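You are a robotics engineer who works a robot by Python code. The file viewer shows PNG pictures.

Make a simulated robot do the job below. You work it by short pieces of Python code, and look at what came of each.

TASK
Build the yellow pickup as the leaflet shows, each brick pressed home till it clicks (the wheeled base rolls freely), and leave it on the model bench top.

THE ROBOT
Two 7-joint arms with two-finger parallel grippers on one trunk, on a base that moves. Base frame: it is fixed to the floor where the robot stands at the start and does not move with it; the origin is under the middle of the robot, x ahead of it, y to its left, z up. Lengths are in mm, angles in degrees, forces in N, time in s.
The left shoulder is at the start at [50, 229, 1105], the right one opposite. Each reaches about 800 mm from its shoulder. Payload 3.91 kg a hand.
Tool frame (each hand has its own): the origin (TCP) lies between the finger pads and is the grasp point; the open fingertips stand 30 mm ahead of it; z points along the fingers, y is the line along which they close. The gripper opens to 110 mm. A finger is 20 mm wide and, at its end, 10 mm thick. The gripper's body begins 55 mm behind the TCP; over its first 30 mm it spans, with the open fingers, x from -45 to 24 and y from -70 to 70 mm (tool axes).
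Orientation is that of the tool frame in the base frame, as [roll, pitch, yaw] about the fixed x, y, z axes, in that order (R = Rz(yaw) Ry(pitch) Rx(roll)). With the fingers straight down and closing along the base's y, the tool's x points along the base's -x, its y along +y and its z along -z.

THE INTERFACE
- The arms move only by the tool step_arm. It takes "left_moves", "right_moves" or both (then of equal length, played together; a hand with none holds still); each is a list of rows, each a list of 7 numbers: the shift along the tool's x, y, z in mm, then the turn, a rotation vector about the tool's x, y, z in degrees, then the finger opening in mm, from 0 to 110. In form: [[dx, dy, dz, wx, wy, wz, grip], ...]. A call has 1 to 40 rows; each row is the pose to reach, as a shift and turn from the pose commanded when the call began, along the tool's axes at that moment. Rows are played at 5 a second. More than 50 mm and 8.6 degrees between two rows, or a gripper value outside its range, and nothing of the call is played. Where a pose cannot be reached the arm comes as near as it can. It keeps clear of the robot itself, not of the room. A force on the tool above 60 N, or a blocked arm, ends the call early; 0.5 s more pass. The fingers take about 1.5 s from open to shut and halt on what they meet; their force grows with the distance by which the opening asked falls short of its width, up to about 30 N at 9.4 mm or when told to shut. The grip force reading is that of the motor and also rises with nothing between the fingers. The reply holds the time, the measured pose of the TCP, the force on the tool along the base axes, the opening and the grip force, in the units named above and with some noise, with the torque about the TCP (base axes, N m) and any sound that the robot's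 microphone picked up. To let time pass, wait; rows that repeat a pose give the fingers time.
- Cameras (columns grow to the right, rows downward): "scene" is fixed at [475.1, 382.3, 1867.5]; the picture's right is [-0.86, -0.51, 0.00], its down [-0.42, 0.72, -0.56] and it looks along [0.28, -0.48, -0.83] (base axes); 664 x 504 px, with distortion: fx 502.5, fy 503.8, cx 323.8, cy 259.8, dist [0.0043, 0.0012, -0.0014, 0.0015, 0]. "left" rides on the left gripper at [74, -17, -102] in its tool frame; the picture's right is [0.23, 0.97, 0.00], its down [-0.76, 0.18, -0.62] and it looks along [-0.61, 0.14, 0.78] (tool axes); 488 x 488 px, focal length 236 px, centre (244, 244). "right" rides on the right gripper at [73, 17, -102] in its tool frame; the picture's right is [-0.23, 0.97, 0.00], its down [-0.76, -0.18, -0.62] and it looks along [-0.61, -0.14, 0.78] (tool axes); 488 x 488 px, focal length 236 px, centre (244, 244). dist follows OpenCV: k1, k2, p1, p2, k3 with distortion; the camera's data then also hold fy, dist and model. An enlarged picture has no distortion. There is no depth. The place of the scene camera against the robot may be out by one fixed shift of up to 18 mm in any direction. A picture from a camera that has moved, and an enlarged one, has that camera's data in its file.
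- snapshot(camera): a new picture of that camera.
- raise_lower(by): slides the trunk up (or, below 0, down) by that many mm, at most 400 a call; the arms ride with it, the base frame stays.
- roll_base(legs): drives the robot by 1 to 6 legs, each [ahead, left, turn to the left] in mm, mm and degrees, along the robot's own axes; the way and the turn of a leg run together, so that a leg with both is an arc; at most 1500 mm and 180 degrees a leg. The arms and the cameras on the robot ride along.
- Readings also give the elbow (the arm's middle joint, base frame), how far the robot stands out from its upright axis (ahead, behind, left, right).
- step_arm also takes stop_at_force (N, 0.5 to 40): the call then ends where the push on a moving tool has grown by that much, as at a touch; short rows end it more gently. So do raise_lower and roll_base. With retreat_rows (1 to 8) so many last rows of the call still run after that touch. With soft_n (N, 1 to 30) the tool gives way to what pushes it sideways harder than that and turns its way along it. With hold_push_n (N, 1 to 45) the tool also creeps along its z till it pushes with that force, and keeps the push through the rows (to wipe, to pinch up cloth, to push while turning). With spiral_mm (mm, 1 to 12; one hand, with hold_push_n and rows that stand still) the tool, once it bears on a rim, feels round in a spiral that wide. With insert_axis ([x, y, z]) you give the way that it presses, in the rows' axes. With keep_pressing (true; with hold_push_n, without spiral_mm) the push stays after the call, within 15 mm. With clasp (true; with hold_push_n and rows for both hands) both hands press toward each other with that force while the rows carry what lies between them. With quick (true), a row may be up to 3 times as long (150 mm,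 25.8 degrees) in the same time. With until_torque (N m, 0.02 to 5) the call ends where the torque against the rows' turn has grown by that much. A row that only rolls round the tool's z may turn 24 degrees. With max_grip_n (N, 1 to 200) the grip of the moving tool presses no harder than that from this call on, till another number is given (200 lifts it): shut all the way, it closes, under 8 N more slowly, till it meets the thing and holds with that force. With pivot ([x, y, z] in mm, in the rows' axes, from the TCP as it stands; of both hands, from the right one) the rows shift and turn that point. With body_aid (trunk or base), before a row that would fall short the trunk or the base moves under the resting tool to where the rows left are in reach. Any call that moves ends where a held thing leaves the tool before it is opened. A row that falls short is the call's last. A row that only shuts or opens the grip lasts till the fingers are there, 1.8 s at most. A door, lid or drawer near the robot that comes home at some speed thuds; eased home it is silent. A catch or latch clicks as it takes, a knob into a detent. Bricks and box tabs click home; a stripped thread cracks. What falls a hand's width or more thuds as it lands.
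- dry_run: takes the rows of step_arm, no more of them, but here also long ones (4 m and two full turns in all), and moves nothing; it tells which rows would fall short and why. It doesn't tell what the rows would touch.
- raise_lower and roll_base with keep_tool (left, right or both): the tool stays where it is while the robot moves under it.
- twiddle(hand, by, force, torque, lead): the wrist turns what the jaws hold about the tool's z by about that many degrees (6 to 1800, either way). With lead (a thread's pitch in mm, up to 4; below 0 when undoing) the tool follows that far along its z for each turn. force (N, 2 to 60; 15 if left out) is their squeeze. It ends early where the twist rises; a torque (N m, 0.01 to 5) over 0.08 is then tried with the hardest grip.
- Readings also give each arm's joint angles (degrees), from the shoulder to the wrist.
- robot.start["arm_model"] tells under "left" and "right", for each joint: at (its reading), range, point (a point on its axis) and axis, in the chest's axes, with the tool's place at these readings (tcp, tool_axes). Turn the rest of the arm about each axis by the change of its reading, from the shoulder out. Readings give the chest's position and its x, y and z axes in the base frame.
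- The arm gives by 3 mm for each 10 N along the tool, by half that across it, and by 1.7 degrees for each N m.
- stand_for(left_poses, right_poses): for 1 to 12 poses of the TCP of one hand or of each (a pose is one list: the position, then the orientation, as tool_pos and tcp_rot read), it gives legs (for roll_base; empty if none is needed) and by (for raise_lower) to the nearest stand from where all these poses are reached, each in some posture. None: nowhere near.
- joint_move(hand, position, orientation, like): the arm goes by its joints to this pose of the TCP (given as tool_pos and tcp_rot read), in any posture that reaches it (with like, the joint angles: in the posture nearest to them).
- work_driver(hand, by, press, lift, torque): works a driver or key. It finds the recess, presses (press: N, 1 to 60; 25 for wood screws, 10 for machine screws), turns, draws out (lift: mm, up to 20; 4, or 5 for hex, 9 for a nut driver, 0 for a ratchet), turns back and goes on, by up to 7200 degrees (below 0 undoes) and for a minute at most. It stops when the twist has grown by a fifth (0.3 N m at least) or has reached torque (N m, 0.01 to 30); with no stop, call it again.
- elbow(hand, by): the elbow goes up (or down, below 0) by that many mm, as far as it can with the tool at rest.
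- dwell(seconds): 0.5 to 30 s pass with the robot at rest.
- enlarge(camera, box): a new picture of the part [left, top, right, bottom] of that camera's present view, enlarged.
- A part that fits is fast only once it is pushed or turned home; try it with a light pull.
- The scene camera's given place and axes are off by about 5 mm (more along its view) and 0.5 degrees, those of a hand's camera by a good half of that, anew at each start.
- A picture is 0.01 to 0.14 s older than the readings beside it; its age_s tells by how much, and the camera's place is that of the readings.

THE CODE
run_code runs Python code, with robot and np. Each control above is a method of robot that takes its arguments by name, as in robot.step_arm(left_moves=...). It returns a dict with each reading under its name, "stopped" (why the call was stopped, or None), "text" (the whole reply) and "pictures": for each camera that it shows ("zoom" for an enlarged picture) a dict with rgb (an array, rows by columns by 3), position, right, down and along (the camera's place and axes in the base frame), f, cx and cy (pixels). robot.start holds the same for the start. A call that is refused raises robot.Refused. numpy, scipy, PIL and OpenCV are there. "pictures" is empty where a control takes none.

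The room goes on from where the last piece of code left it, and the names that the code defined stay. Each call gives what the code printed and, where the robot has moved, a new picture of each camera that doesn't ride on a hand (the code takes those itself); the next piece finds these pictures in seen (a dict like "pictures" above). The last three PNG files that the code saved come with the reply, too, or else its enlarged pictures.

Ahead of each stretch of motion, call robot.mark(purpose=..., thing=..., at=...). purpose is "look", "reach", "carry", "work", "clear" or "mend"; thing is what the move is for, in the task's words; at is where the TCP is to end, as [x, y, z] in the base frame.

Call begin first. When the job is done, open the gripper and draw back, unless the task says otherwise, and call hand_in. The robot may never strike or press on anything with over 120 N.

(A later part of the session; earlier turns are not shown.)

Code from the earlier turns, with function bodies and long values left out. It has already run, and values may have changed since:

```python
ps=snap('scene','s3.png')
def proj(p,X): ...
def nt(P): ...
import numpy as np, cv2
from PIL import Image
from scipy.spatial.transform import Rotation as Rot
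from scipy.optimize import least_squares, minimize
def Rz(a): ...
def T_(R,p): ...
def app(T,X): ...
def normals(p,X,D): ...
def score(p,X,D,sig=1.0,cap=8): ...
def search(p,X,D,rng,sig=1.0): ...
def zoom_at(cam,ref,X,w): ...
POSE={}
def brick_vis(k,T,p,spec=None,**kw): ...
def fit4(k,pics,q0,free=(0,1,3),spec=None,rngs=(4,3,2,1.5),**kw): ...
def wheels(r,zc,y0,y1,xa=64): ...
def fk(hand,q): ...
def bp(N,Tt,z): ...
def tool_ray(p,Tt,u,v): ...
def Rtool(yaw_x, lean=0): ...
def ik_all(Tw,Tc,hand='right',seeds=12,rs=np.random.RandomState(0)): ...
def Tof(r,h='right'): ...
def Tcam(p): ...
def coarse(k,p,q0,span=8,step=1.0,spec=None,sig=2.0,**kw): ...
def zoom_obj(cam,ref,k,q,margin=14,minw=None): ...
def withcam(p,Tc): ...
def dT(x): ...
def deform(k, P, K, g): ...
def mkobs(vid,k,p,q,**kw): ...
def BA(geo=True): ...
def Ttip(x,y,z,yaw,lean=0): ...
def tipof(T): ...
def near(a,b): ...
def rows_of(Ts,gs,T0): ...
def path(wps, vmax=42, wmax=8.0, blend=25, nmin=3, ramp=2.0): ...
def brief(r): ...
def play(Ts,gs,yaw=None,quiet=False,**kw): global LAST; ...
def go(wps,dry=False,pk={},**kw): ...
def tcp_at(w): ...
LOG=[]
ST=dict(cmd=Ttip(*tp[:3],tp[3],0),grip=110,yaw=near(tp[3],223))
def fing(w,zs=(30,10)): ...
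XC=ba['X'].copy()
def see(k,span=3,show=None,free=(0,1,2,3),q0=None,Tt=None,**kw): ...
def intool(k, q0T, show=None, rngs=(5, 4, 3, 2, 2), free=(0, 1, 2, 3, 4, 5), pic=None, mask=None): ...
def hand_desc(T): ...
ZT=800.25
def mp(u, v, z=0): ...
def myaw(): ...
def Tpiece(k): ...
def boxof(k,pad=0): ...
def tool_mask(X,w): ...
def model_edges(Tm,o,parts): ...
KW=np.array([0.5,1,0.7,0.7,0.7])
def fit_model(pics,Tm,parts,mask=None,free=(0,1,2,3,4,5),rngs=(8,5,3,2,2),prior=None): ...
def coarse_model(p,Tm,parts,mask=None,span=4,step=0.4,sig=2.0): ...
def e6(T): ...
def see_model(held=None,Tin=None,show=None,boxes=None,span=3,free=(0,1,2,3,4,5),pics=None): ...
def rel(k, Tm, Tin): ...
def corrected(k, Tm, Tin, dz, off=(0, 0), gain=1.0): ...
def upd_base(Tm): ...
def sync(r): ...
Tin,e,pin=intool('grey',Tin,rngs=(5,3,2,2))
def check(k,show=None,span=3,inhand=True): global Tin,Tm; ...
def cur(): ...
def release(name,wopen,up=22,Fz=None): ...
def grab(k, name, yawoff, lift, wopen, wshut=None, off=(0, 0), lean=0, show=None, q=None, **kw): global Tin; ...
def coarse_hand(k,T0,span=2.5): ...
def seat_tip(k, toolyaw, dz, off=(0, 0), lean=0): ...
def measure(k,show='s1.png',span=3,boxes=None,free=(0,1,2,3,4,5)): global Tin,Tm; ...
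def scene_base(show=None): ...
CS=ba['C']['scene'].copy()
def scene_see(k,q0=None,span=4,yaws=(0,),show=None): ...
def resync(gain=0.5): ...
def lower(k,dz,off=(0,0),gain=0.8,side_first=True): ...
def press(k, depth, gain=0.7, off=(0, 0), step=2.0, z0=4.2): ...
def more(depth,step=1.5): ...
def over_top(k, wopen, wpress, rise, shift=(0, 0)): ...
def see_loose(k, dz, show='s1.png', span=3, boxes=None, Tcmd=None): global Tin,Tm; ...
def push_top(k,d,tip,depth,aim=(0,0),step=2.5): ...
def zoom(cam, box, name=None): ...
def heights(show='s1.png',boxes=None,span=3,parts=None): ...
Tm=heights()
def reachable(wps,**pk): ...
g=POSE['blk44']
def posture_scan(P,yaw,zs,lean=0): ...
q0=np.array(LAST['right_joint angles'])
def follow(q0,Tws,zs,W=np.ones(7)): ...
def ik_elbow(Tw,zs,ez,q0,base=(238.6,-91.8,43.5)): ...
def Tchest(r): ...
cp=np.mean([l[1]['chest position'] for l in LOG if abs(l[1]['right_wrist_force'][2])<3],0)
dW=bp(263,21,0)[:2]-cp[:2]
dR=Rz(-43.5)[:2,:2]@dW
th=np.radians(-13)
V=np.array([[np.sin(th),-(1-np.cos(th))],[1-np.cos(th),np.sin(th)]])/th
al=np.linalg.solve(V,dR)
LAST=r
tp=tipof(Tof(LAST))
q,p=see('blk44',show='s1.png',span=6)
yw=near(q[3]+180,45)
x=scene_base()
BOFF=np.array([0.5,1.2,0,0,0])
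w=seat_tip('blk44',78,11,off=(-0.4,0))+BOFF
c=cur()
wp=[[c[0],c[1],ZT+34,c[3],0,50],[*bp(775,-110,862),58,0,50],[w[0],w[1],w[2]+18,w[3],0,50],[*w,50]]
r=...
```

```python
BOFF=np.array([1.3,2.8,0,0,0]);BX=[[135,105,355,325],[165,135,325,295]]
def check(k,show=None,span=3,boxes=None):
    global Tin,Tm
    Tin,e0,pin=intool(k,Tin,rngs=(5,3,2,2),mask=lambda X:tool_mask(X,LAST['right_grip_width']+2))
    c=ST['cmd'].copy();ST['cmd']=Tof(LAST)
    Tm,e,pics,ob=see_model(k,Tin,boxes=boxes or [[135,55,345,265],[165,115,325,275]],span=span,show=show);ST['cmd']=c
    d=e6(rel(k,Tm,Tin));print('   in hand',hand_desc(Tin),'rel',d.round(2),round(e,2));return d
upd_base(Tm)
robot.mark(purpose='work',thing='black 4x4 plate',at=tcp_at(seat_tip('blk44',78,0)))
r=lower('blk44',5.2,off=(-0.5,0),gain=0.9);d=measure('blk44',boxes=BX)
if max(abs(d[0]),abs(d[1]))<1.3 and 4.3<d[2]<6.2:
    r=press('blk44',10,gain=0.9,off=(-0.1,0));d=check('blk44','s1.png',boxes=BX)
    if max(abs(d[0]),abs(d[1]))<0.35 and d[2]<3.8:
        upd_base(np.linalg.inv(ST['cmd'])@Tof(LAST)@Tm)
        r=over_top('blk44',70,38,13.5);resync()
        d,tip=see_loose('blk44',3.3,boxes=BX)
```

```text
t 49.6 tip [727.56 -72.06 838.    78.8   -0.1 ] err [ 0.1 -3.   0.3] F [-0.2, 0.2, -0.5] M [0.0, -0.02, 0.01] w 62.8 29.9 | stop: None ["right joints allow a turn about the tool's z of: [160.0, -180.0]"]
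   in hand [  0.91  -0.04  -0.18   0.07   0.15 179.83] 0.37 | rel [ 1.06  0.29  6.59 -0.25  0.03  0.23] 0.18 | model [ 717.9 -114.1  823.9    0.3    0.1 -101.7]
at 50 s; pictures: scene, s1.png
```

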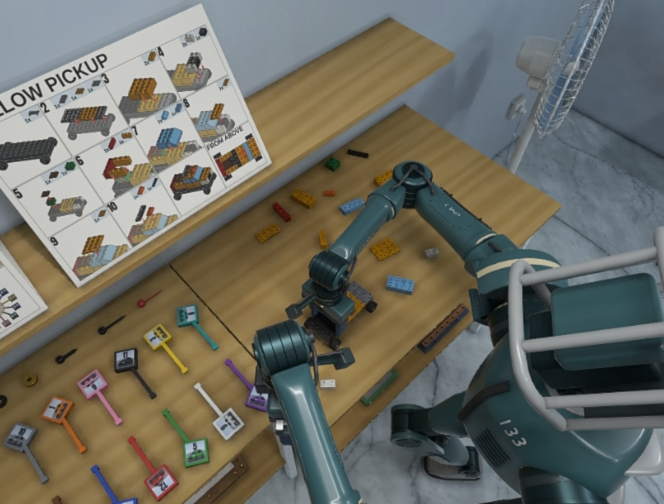

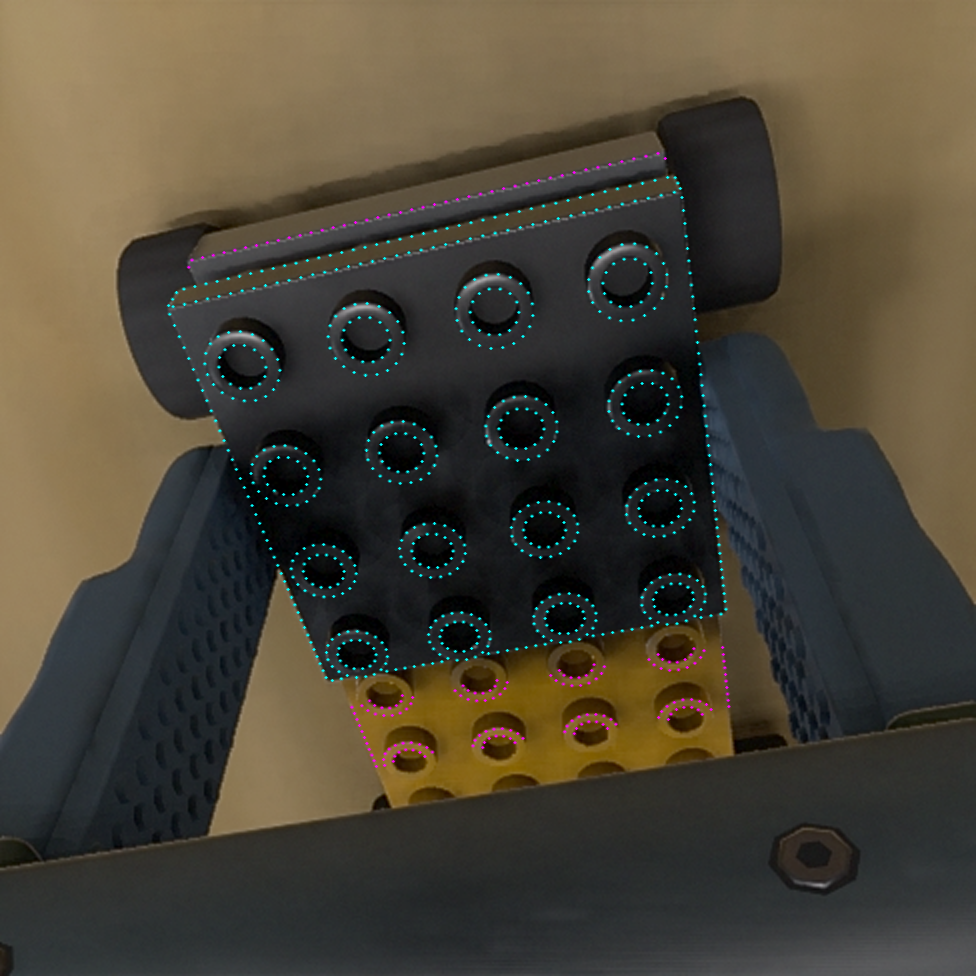

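```python
def hop(k,dz,off,up=2.5,gain=1.0):
    w=corrected(k,Tm,Tin,dz,off=off,gain=gain);c=cur();g=ST['grip'];d=e6(rel(k,Tm,Tin))
    Ts=[Ttip(c[0],c[1],c[2]+up,c[3],c[4]),Ttip(w[0],w[1],c[2]+up,w[3],c[4]),Ttip(w[0],w[1],c[2]+up*0.6,w[3],c[4])]
    return Ts,w
Ts,w=hop('blk44',5.2,(-0.7,0),up=2.6,gain=0.95)
Ts+=[Ttip(w[0],w[1],w[2]+1.2,w[3],0)]
r=play(Ts,[50]*4,w[3]);d=measure('blk44',boxes=BX)
```

```text
t 50.7 tip [727.81 -71.07 841.3   78.2   -0.1 ] err [ 0.2 -3.7  3.8] F [0.3, -1.2, 0.1] M [-0.01, 0.03, 0.0] w 62.8 29.8 | stop: None ["right joints allow a turn about the tool's z of: [160.0, -180.0]"]
   in hand [  0.91  -0.05  -0.17   0.13   0.13 179.85] 0.39 | rel [-0.86  0.46  7.07  0.03 -0.45 -0.09] 0.19 | model [ 717.5 -114.2  822.8    0.1    0.6 -101.6]
at 51 s; pictures: scene, s1.png
```

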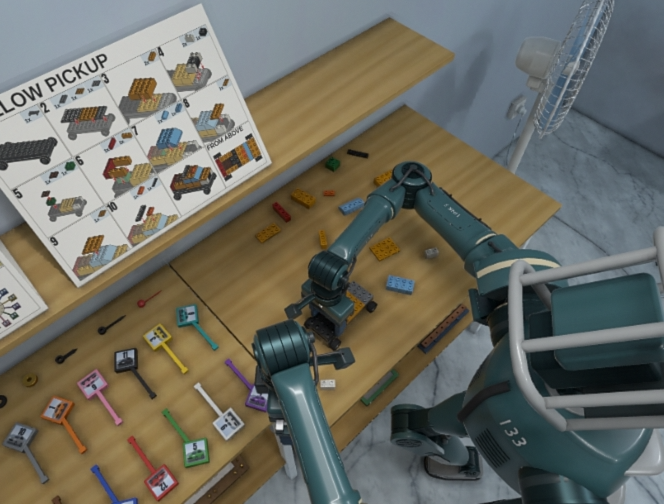

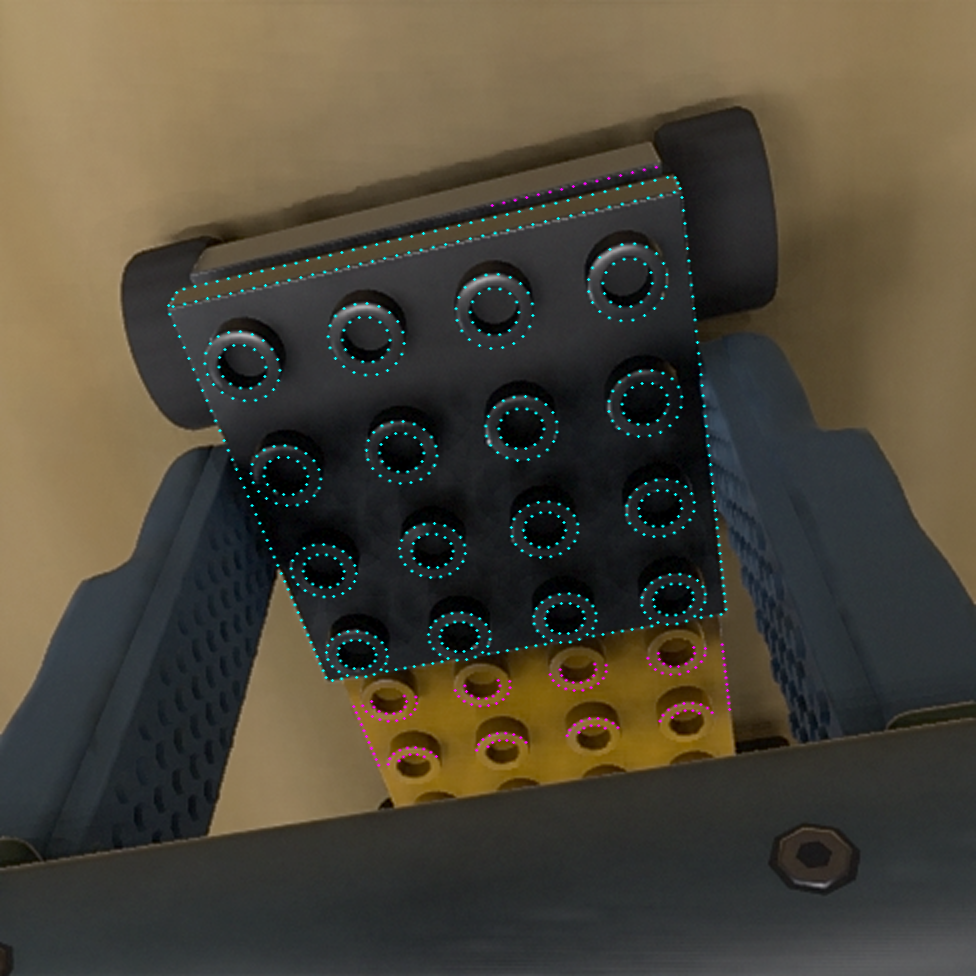

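```python
def press(k,depth,gain=0.9,off=(0,0),step=2.0,z0=4.2,pre=None):
    w=corrected(k,Tm,Tin,z0,off=off,gain=gain);g=ST['grip'];Ts=[]
    if pre is not None:
        w0=corrected(k,Tm,Tin,pre[2],off=pre[:2],gain=gain);Ts.append(Ttip(*w0))
    ds=np.r_[0,1.0,np.linspace(2.2,depth,int(np.ceil((depth-2.2)/step))+1)]
    Ts+=[Ttip(w[0],w[1],w[2]-d,w[3],w[4]) for d in ds]
    return play(Ts,[g]*len(Ts),w[3])
r=press('blk44',10,gain=0.9,off=(-0.3,0),pre=(-0.8,0,5.2));d=check('blk44','s1.png',boxes=BX)
if max(abs(d[0]),abs(d[1]))<0.35 and d[2]<3.8:
    upd_base(np.linalg.inv(ST['cmd'])@Tof(LAST)@Tm)
    r=over_top('blk44',70,38,13.5);resync(0.7)
    d,tip=see_loose('blk44',3.3,boxes=BX)
```

```text
t 52.4 tip [726.79 -67.68 834.8   78.3   -0.3 ] err [-0.4  0.  10.1] F [1.3, 0.1, 19.1] M [-0.13, 0.26, 0.1] w 62.8 29.8 | stop: None ["right joints allow a turn about the tool's z of: [160.0, -180.0]"]
   in hand [  0.89  -0.04  -0.08  -0.01  -0.26 179.82] rel [-0.06  0.14  3.04 -0.34  0.15 -0.27] 0.13
t 54.7 tip [726.17 -69.61 848.4   78.4   -0.2 ] err [-0.9 -1.9  3.2] F [0.4, -0.7, 0.9] M [-0.01, 0.02, 0.03] w 38.1 0.0 | stop: None ["right joints allow a turn about the tool's z of: [160.0, -180.0]"]
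   rel [-0.07  0.06  2.89 -0.25 -0.09 -0.12] 0.35 0.16 tips from seat [ 1.65 -1.32 16.05]
at 55 s; pictures: scene, s1.png
```

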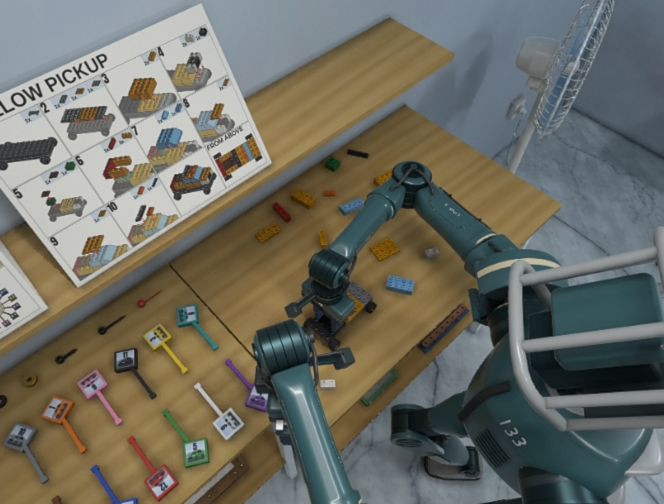

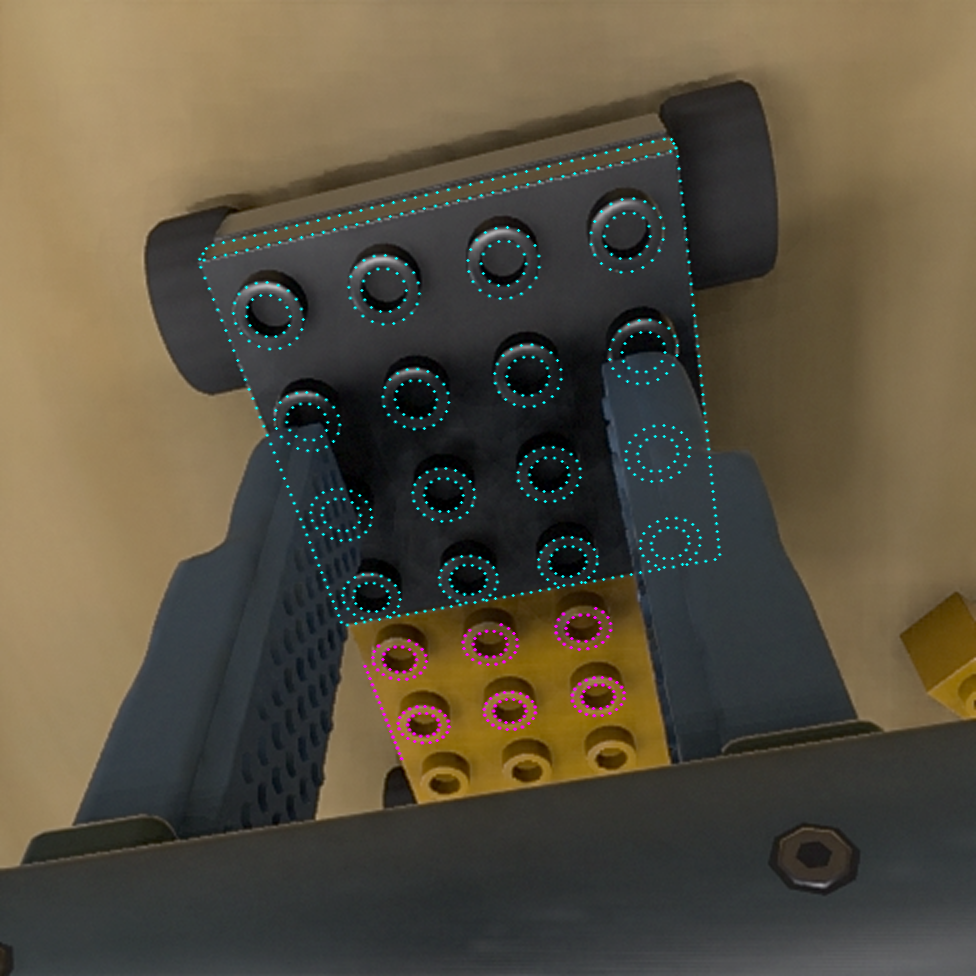

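```python
r=push_top('blk44',d,tip,21.5)
d,tip=see_loose('blk44',0.2,Tcmd=Tof(r),boxes=BX)
```

```text
t 57.1 tip [728.15 -65.01 843.31  78.39  -0.9 ] err [-0.3  2.4 20.5] F [1.5, -0.5, 45.1] M [-0.23, 0.22, -0.04] w 37.6 0.1 | stop: None ["right joints allow a turn about the tool's z of: [160.0, -180.0]"]
   rel [-0.53  0.04  1.22  0.4   0.13  0.12] 0.36 0.15 tips from seat [-0.65  0.53 11.93]
at 57 s; pictures: scene, s1.png
```

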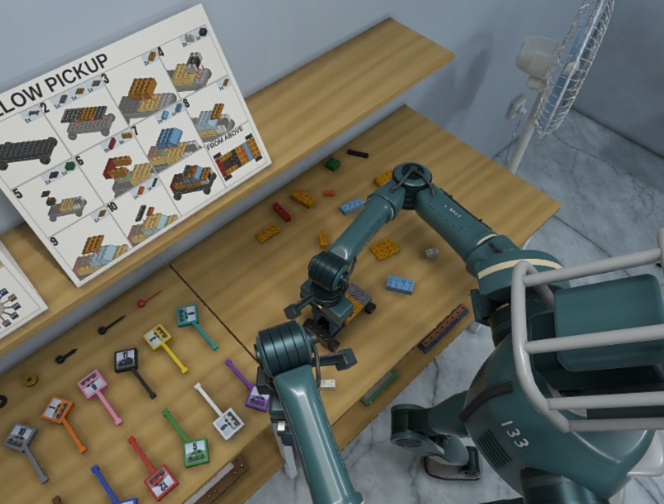

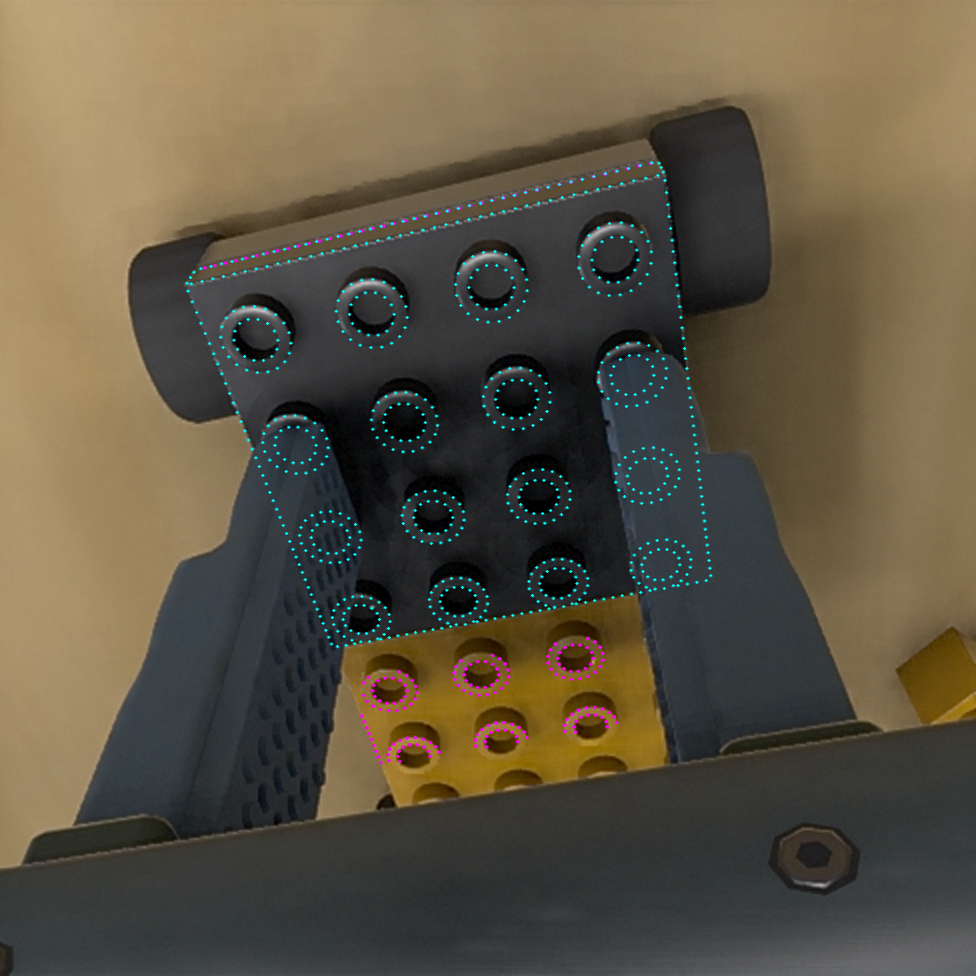

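```python
r=more(3.2)
d,tip=see_loose('blk44',0.2,Tcmd=Tof(r),boxes=BX)
```

```text
t 58.1 tip [728.19 -64.75 843.3   78.39  -0.8 ] err [-0.2  2.7 23.7] F [-0.1, -1.1, 49.8] M [-0.21, 0.34, -0.01] w 37.6 0.1 | stop: None ["right joints allow a turn about the tool's z of: [160.0, -180.0]"]
   rel [-0.54  0.14  1.11  0.45  0.29  0.09] 0.33 0.16 tips from seat [-0.65  0.63 11.88]
at 58 s; pictures: scene, s1.png
```

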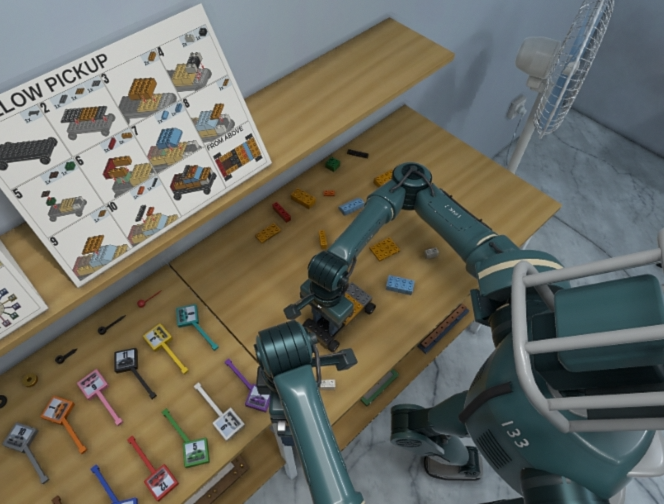

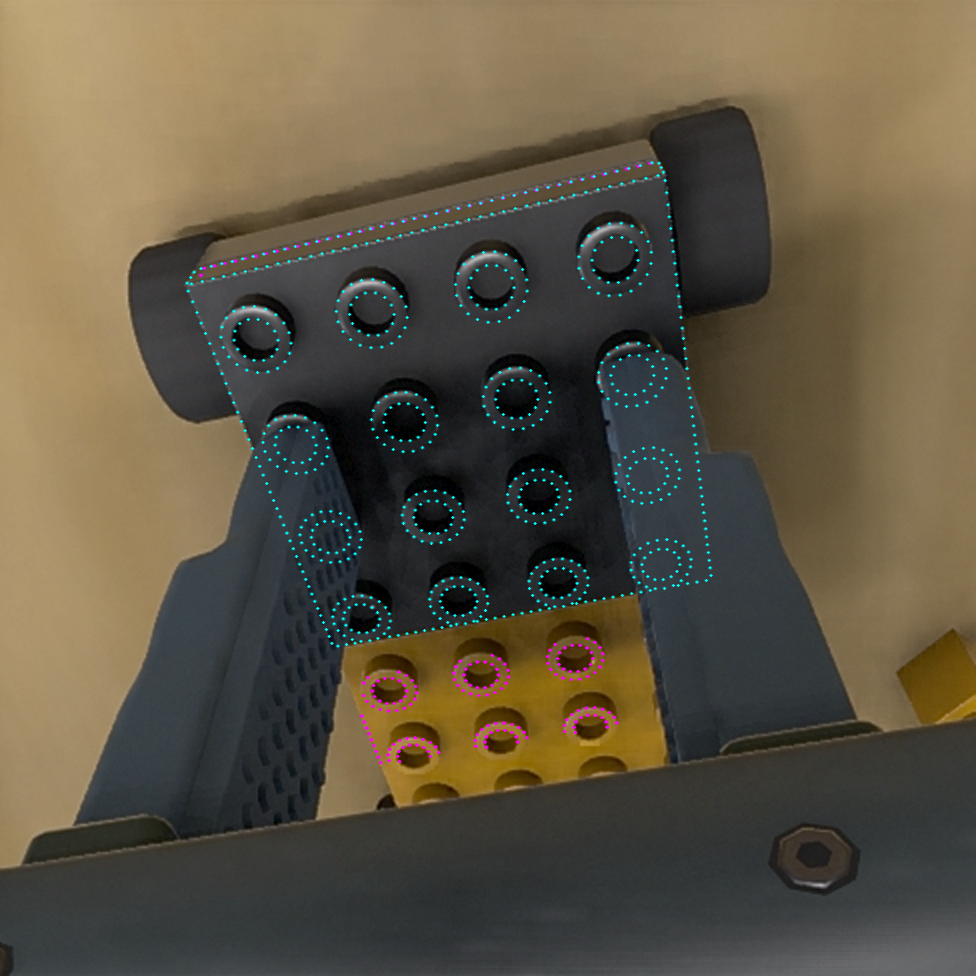

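```python
upd_base(np.linalg.inv(ST['cmd'])@Tof(LAST)@Tm)
c=cur();s=Rz(myaw()-180)[:2,0]
robot.mark(purpose='clear',thing='black 4x4 plate',at=tcp_at([c[0],c[1],c[2]+50,c[3],0]))
r=play([Ttip(c[0]+a*s[0],c[1]+a*s[1],c[2]+z,c[3],0) for z,a in ((8,0),(20,0),(33,0),(44,7),(50,20))],[38,38,45,62,76]);resync()
PARTS=['base','grey','y44','blk44']
Tm=heights(boxes=[[115,55,365,305],[165,115,325,275]],parts=['y44','blk44'])
```

```text
t 59.6 tip [722.67 -85.59 868.4   78.4   -0.2 ] err [-1.2  1.7 -1.2] F [0.0, 0.1, -0.4] M [0.0, 0.0, 0.04] w 76.0 0.1 | stop: None ["right joints allow a turn about the tool's z of: [160.0, -180.0]"]
    y44 dz [-0.03] n 696
    blk44 dz [0.13] n 712
at 60 s; pictures: scene, s1.png
```

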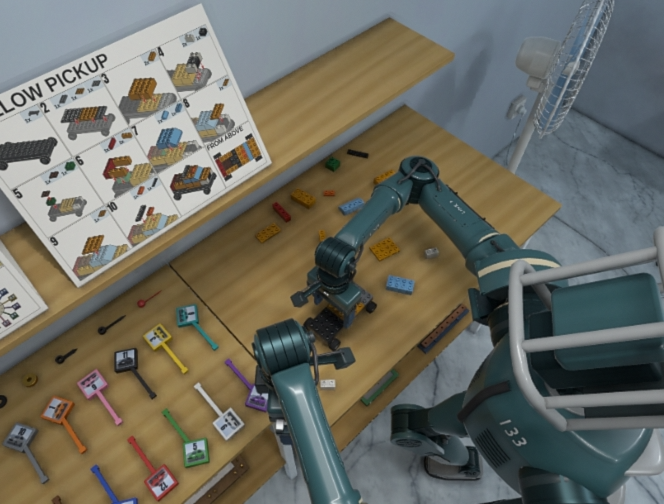

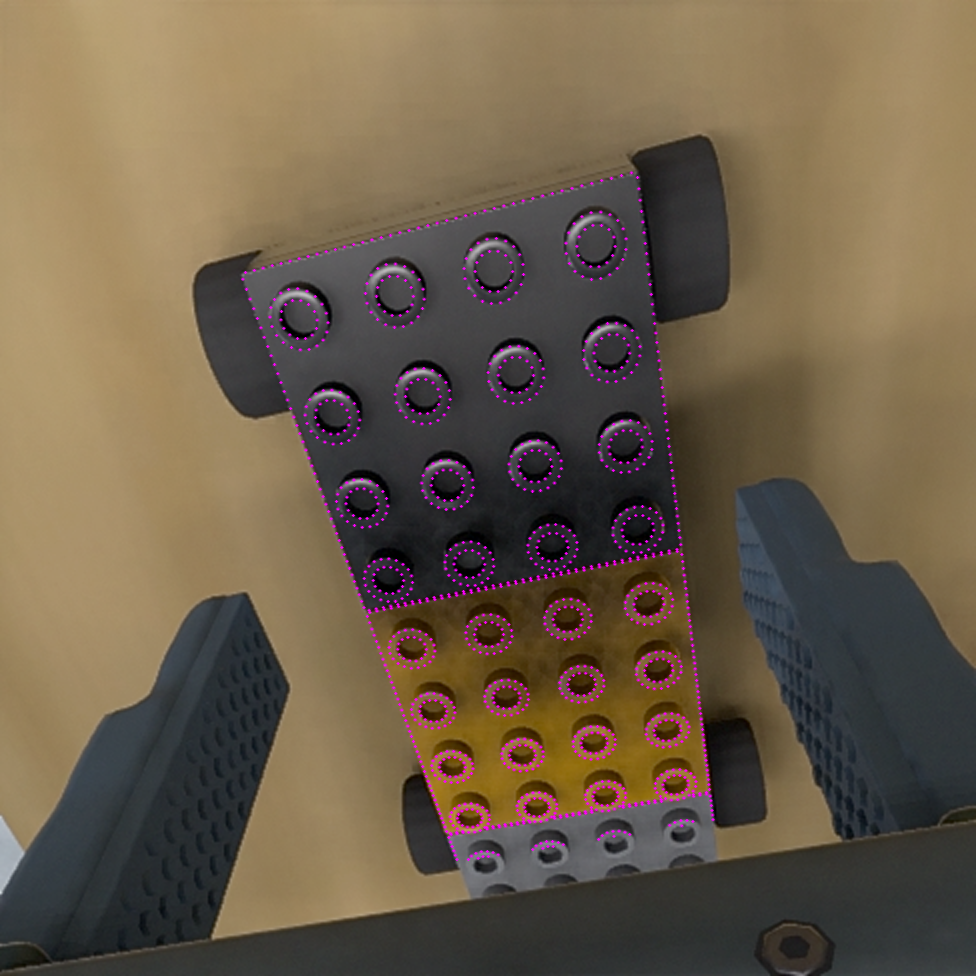

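```python
def piece_vs_rest(k,pics,Tm,free=(2,3,4),rest=None):
    w=LAST['right_grip_width'];P,D,K,ID=model_edges(Tm,XC[:3,3],PARTS);m0=tool_mask(app(Tm,P),w)&(K<3)
    Tk=Tpiece(k);x=np.zeros(6+len(free));isk=ID==k
    if rest: m0&=isk|np.isin(ID,rest)
    P,D,K,isk=P[m0],D[m0],K[m0],isk[m0]
    def pts(x):
        d=np.zeros(6);d[list(free)]=x[6:];Q=P.copy();Q[isk]=app(Tk@dT(d)@np.linalg.inv(Tk),P[isk]);return app(Tm@dT(x[:6]),Q)
    for rng in (4,3,2):
        ob=[(p,)+search(p,pts(x),D@Tm[:3,:3].T,rng) for p in pics]
        f=lambda x:np.concatenate([wt*KW[K]*((proj(p,pts(x))-uv)*N).sum(1) for p,uv,N,wt in ob])
        x=least_squares(f,x,loss='cauchy',f_scale=0.5).x
    return x[6:].round(2)
pics=[withcam(zoom('right',b),XC) for b in ([150,95,320,265],[190,170,310,290],[170,105,300,235])]
print(piece_vs_rest('blk44',pics,Tm,free=(2,)),piece_vs_rest('blk44',pics,Tm),piece_vs_rest('y44',pics,Tm,free=(2,),rest=['grey']))
def bright(p,name,g=0.55,s=2): Image.fromarray((255*(p['rgb']/255.)**g).astype(np.uint8)).resize((p['rgb'].shape[1]*s,p['rgb'].shape[0]*s),Image.LANCZOS).save(name)
bright(zoom_at('scene',withcam(ps,CS),mp(2.5,1,0),60),'s1.png')
bright(zoom('right',[200,170,300,270]),'s2.png')
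```

```text
[0.36] [0.3  0.16 0.56] [0.08]
at 60 s; pictures: s1.png, s2.png
```

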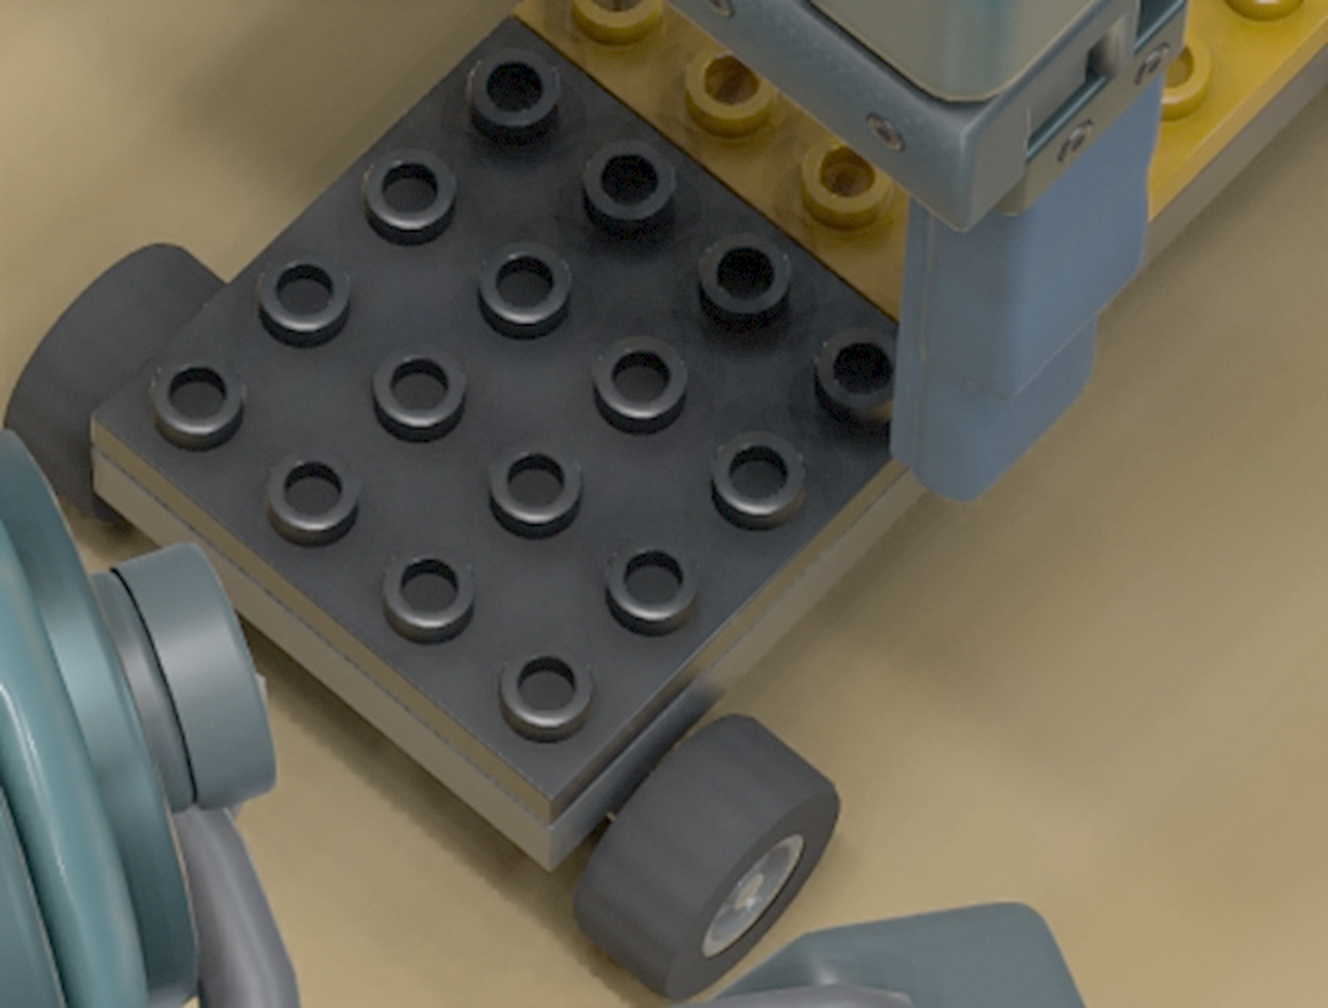

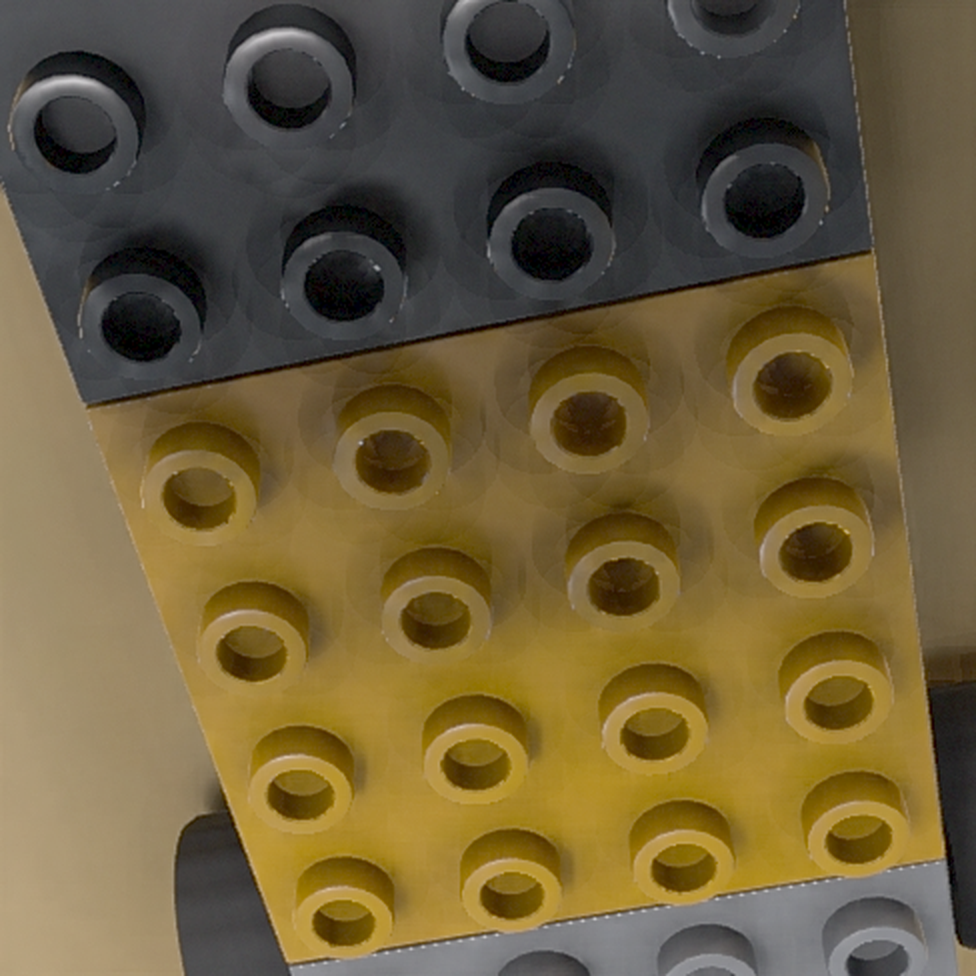

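```python
def press_at(u,v,ztop,depth,wid,hover=4,step=2.5,Tm_=None,yaw=None,via=None):
    # ztop: height of the stud tops over the deck; uses the last model pose in the tool frame
    Tw=ST['cmd']@(Tm if Tm_ is None else Tm_);P=app(Tw,[(u-5)*16,(v-2)*16,6.4+ztop]);yw=near(e6(Tw)[5]+180,ST['yaw']) if yaw is None else yaw
    Ts,gs,yw=path((via or [])+[[P[0],P[1],P[2]+hover+6,yw,0,wid],[P[0],P[1],P[2]+hover,yw,0,wid]],vmax=16,blend=6)
    ds=np.r_[-1,1,np.linspace(3,depth,int(np.ceil((depth-3)/step))+1)]
    Ts+=[Ttip(P[0],P[1],P[2]-x,yw,0) for x in ds];gs+=[wid]*len(ds)
    return play(Ts,gs,yw)
robot.mark(purpose='work',thing='black 4x4 plate',at=tcp_at([*mp(1.15,2,10.65),myaw(),0]))
r=press_at(1.15,2,11.2,18,38)
```

```text
t 62.4 tip [731.48 -51.88 842.6   78.5   -0.7 ] err [ 0.5  3.2 17.1] F [0.2, -0.7, 37.5] M [-0.24, 0.2, -0.03] w 37.9 0.1 | stop: None ["right joints allow a turn about the tool's z of: [160.0, -180.0]"]
at 63 s; pictures: scene
```

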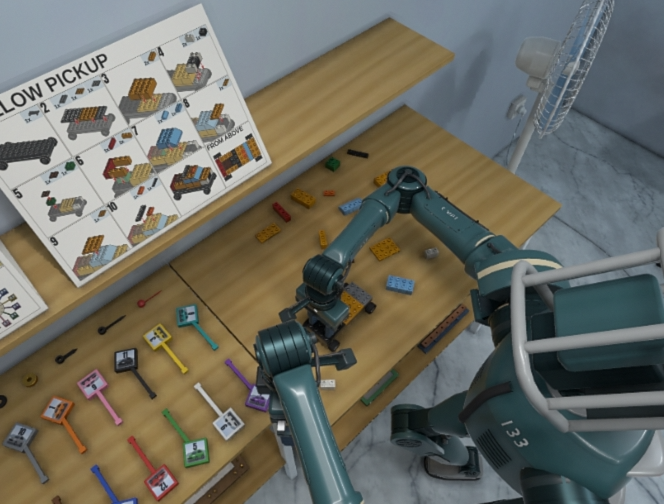

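```python
c0=ST['cmd'].copy();ST['cmd']=Tof(LAST)
Tm,e,pics,ob=see_model(boxes=[[135,135,335,335],[180,160,320,300]],span=4,show='s1.png');ST['cmd']=c0
print(e6(Tof(LAST)@Tm).round(2),app(np.linalg.inv(Tm),[0,0,30]).round(2))
bright(zoom('right',[190,170,310,290]),'s2.png')
bright(zoom_at('scene',withcam(ps,CS),mp(2.5,1,0),60),'s3.png')
```

```text
[ 717.74 -110.72  824.95    0.26    0.12 -101.76] [-60.44   1.53  17.52]
at 63 s; pictures: s1.png, s2.png, s3.png
```

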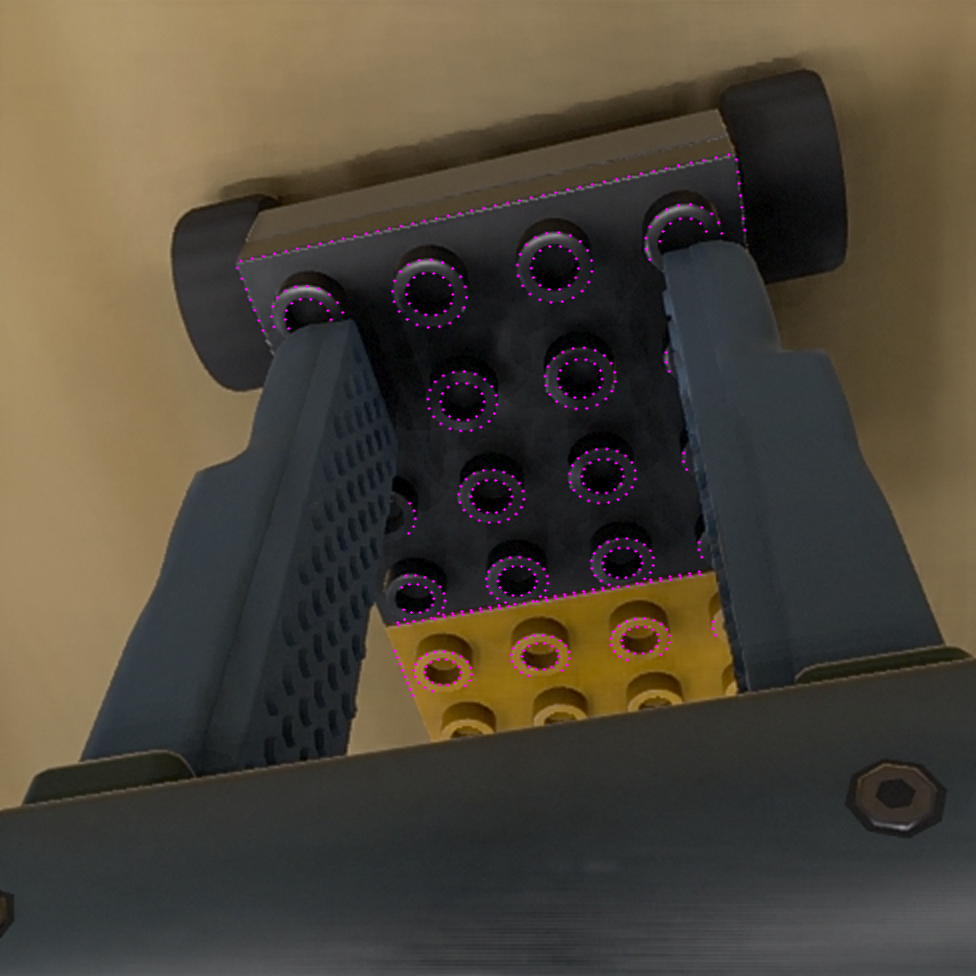

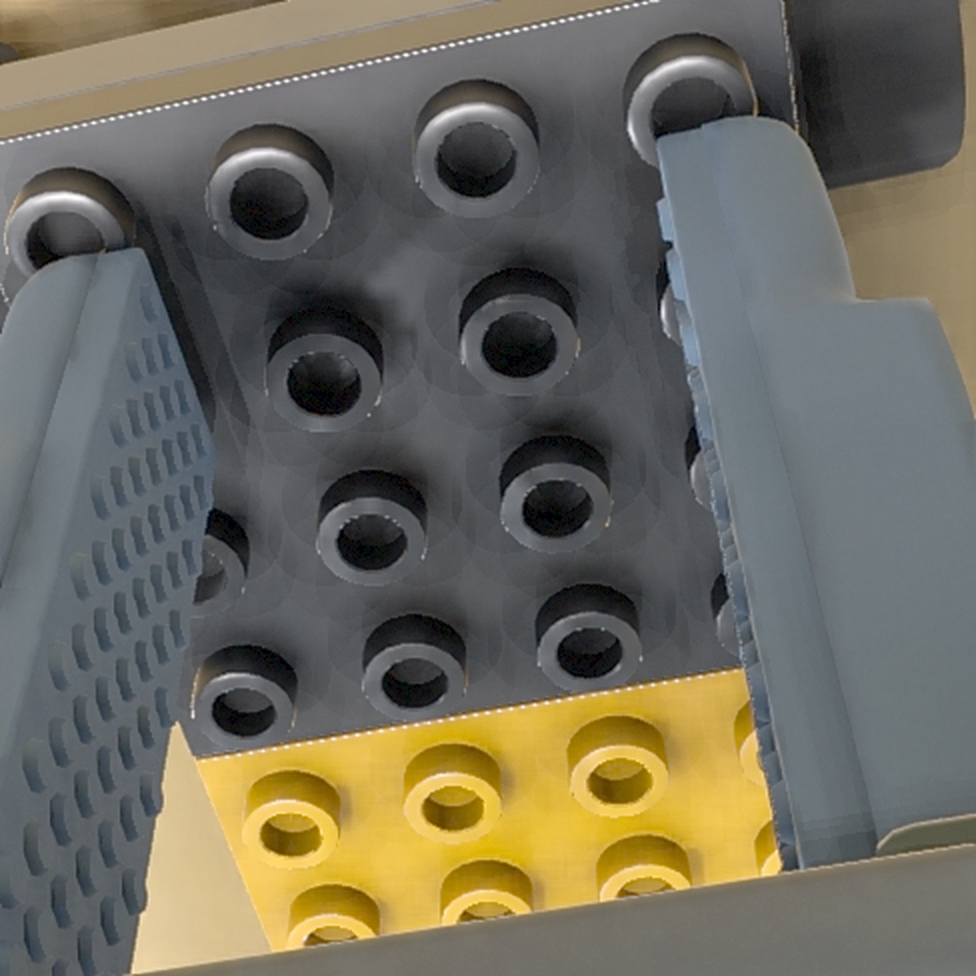

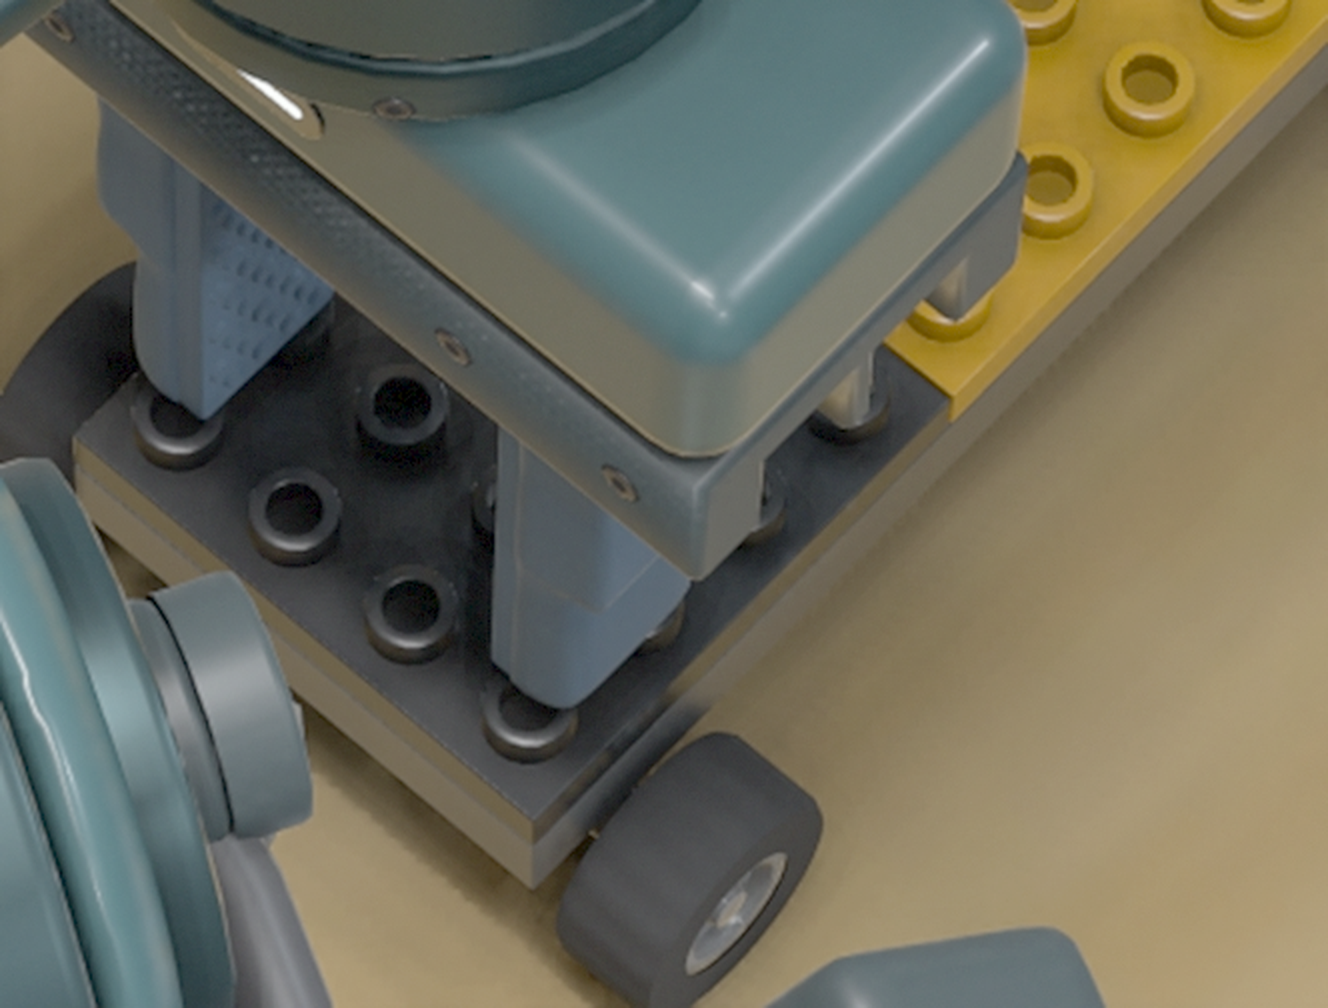

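```python
r=more(5.5,step=1.4)
bright(zoom('right',[165,140,320,230]),'s2.png')
```

```text
t 63.8 tip [732.64 -51.22 842.7   78.5   -0.8 ] err [ 1.7  3.8 22.7] F [0.6, 0.2, 51.0] M [-0.23, 0.34, -0.02] w 37.9 0.1 | stop: None ["right joints allow a turn about the tool's z of: [160.0, -180.0]"]
at 64 s; pictures: scene, s2.png
```

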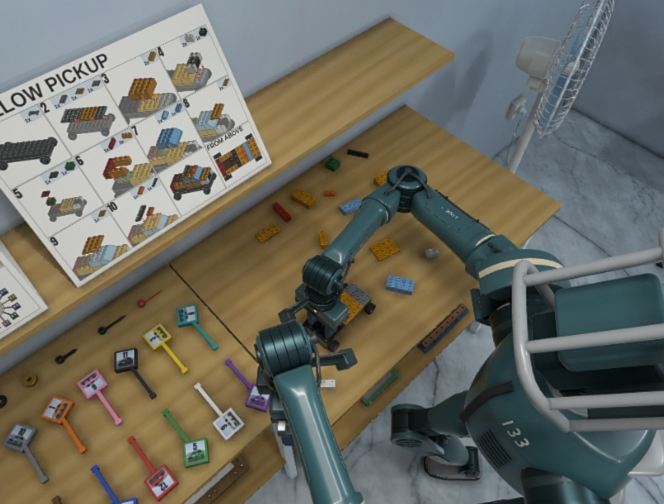

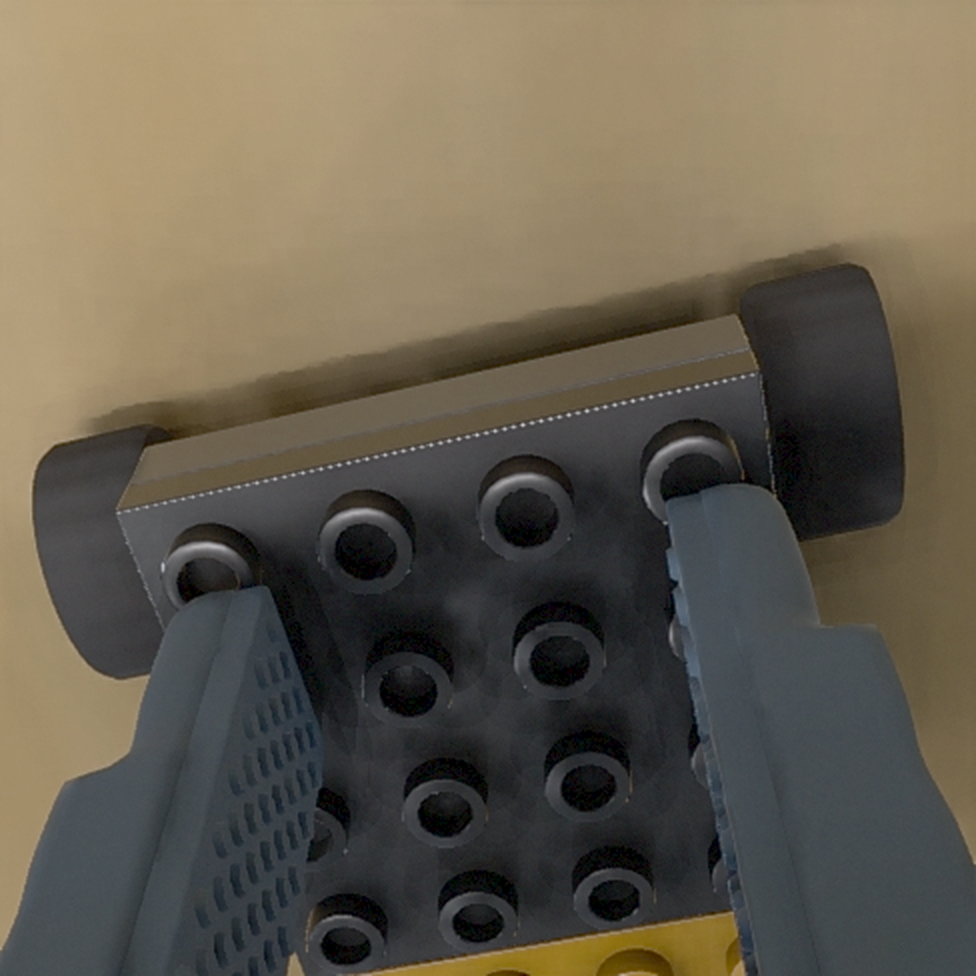

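```python
def Ttip2(x,y,z,yaw,lean,roll):
    R=Rtool(yaw,lean)@Rot.from_euler('x',roll,degrees=True).as_matrix();return T_(R,np.array([x,y,z])-30*R[:,2])
c=cur();c_press=c.copy()
Ts=[Ttip2(c[0],c[1],c[2]+dz,c[3],l,ro) for dz,l,ro in ((1.5,0.4,0.7),(2,0.8,1.4),(2,1.2,2.0),(2,1.3,2.2))]
r=play(Ts,[38]*4)
bright(zoom('right',[165,140,320,230]),'s2.png')
```

```text
t 65.0 tip [733.81 -52.13 842.6   78.5   -0.1 ] err [ 1.9  2.8 20.7] F [-3.9, 0.6, 42.1] M [-0.19, -0.54, -0.05] w 37.1 0.1 | stop: None ["right joints allow a turn about the tool's z of: [160.0, -180.0]", 'heard: click']
at 65 s; pictures: scene, s2.png
```

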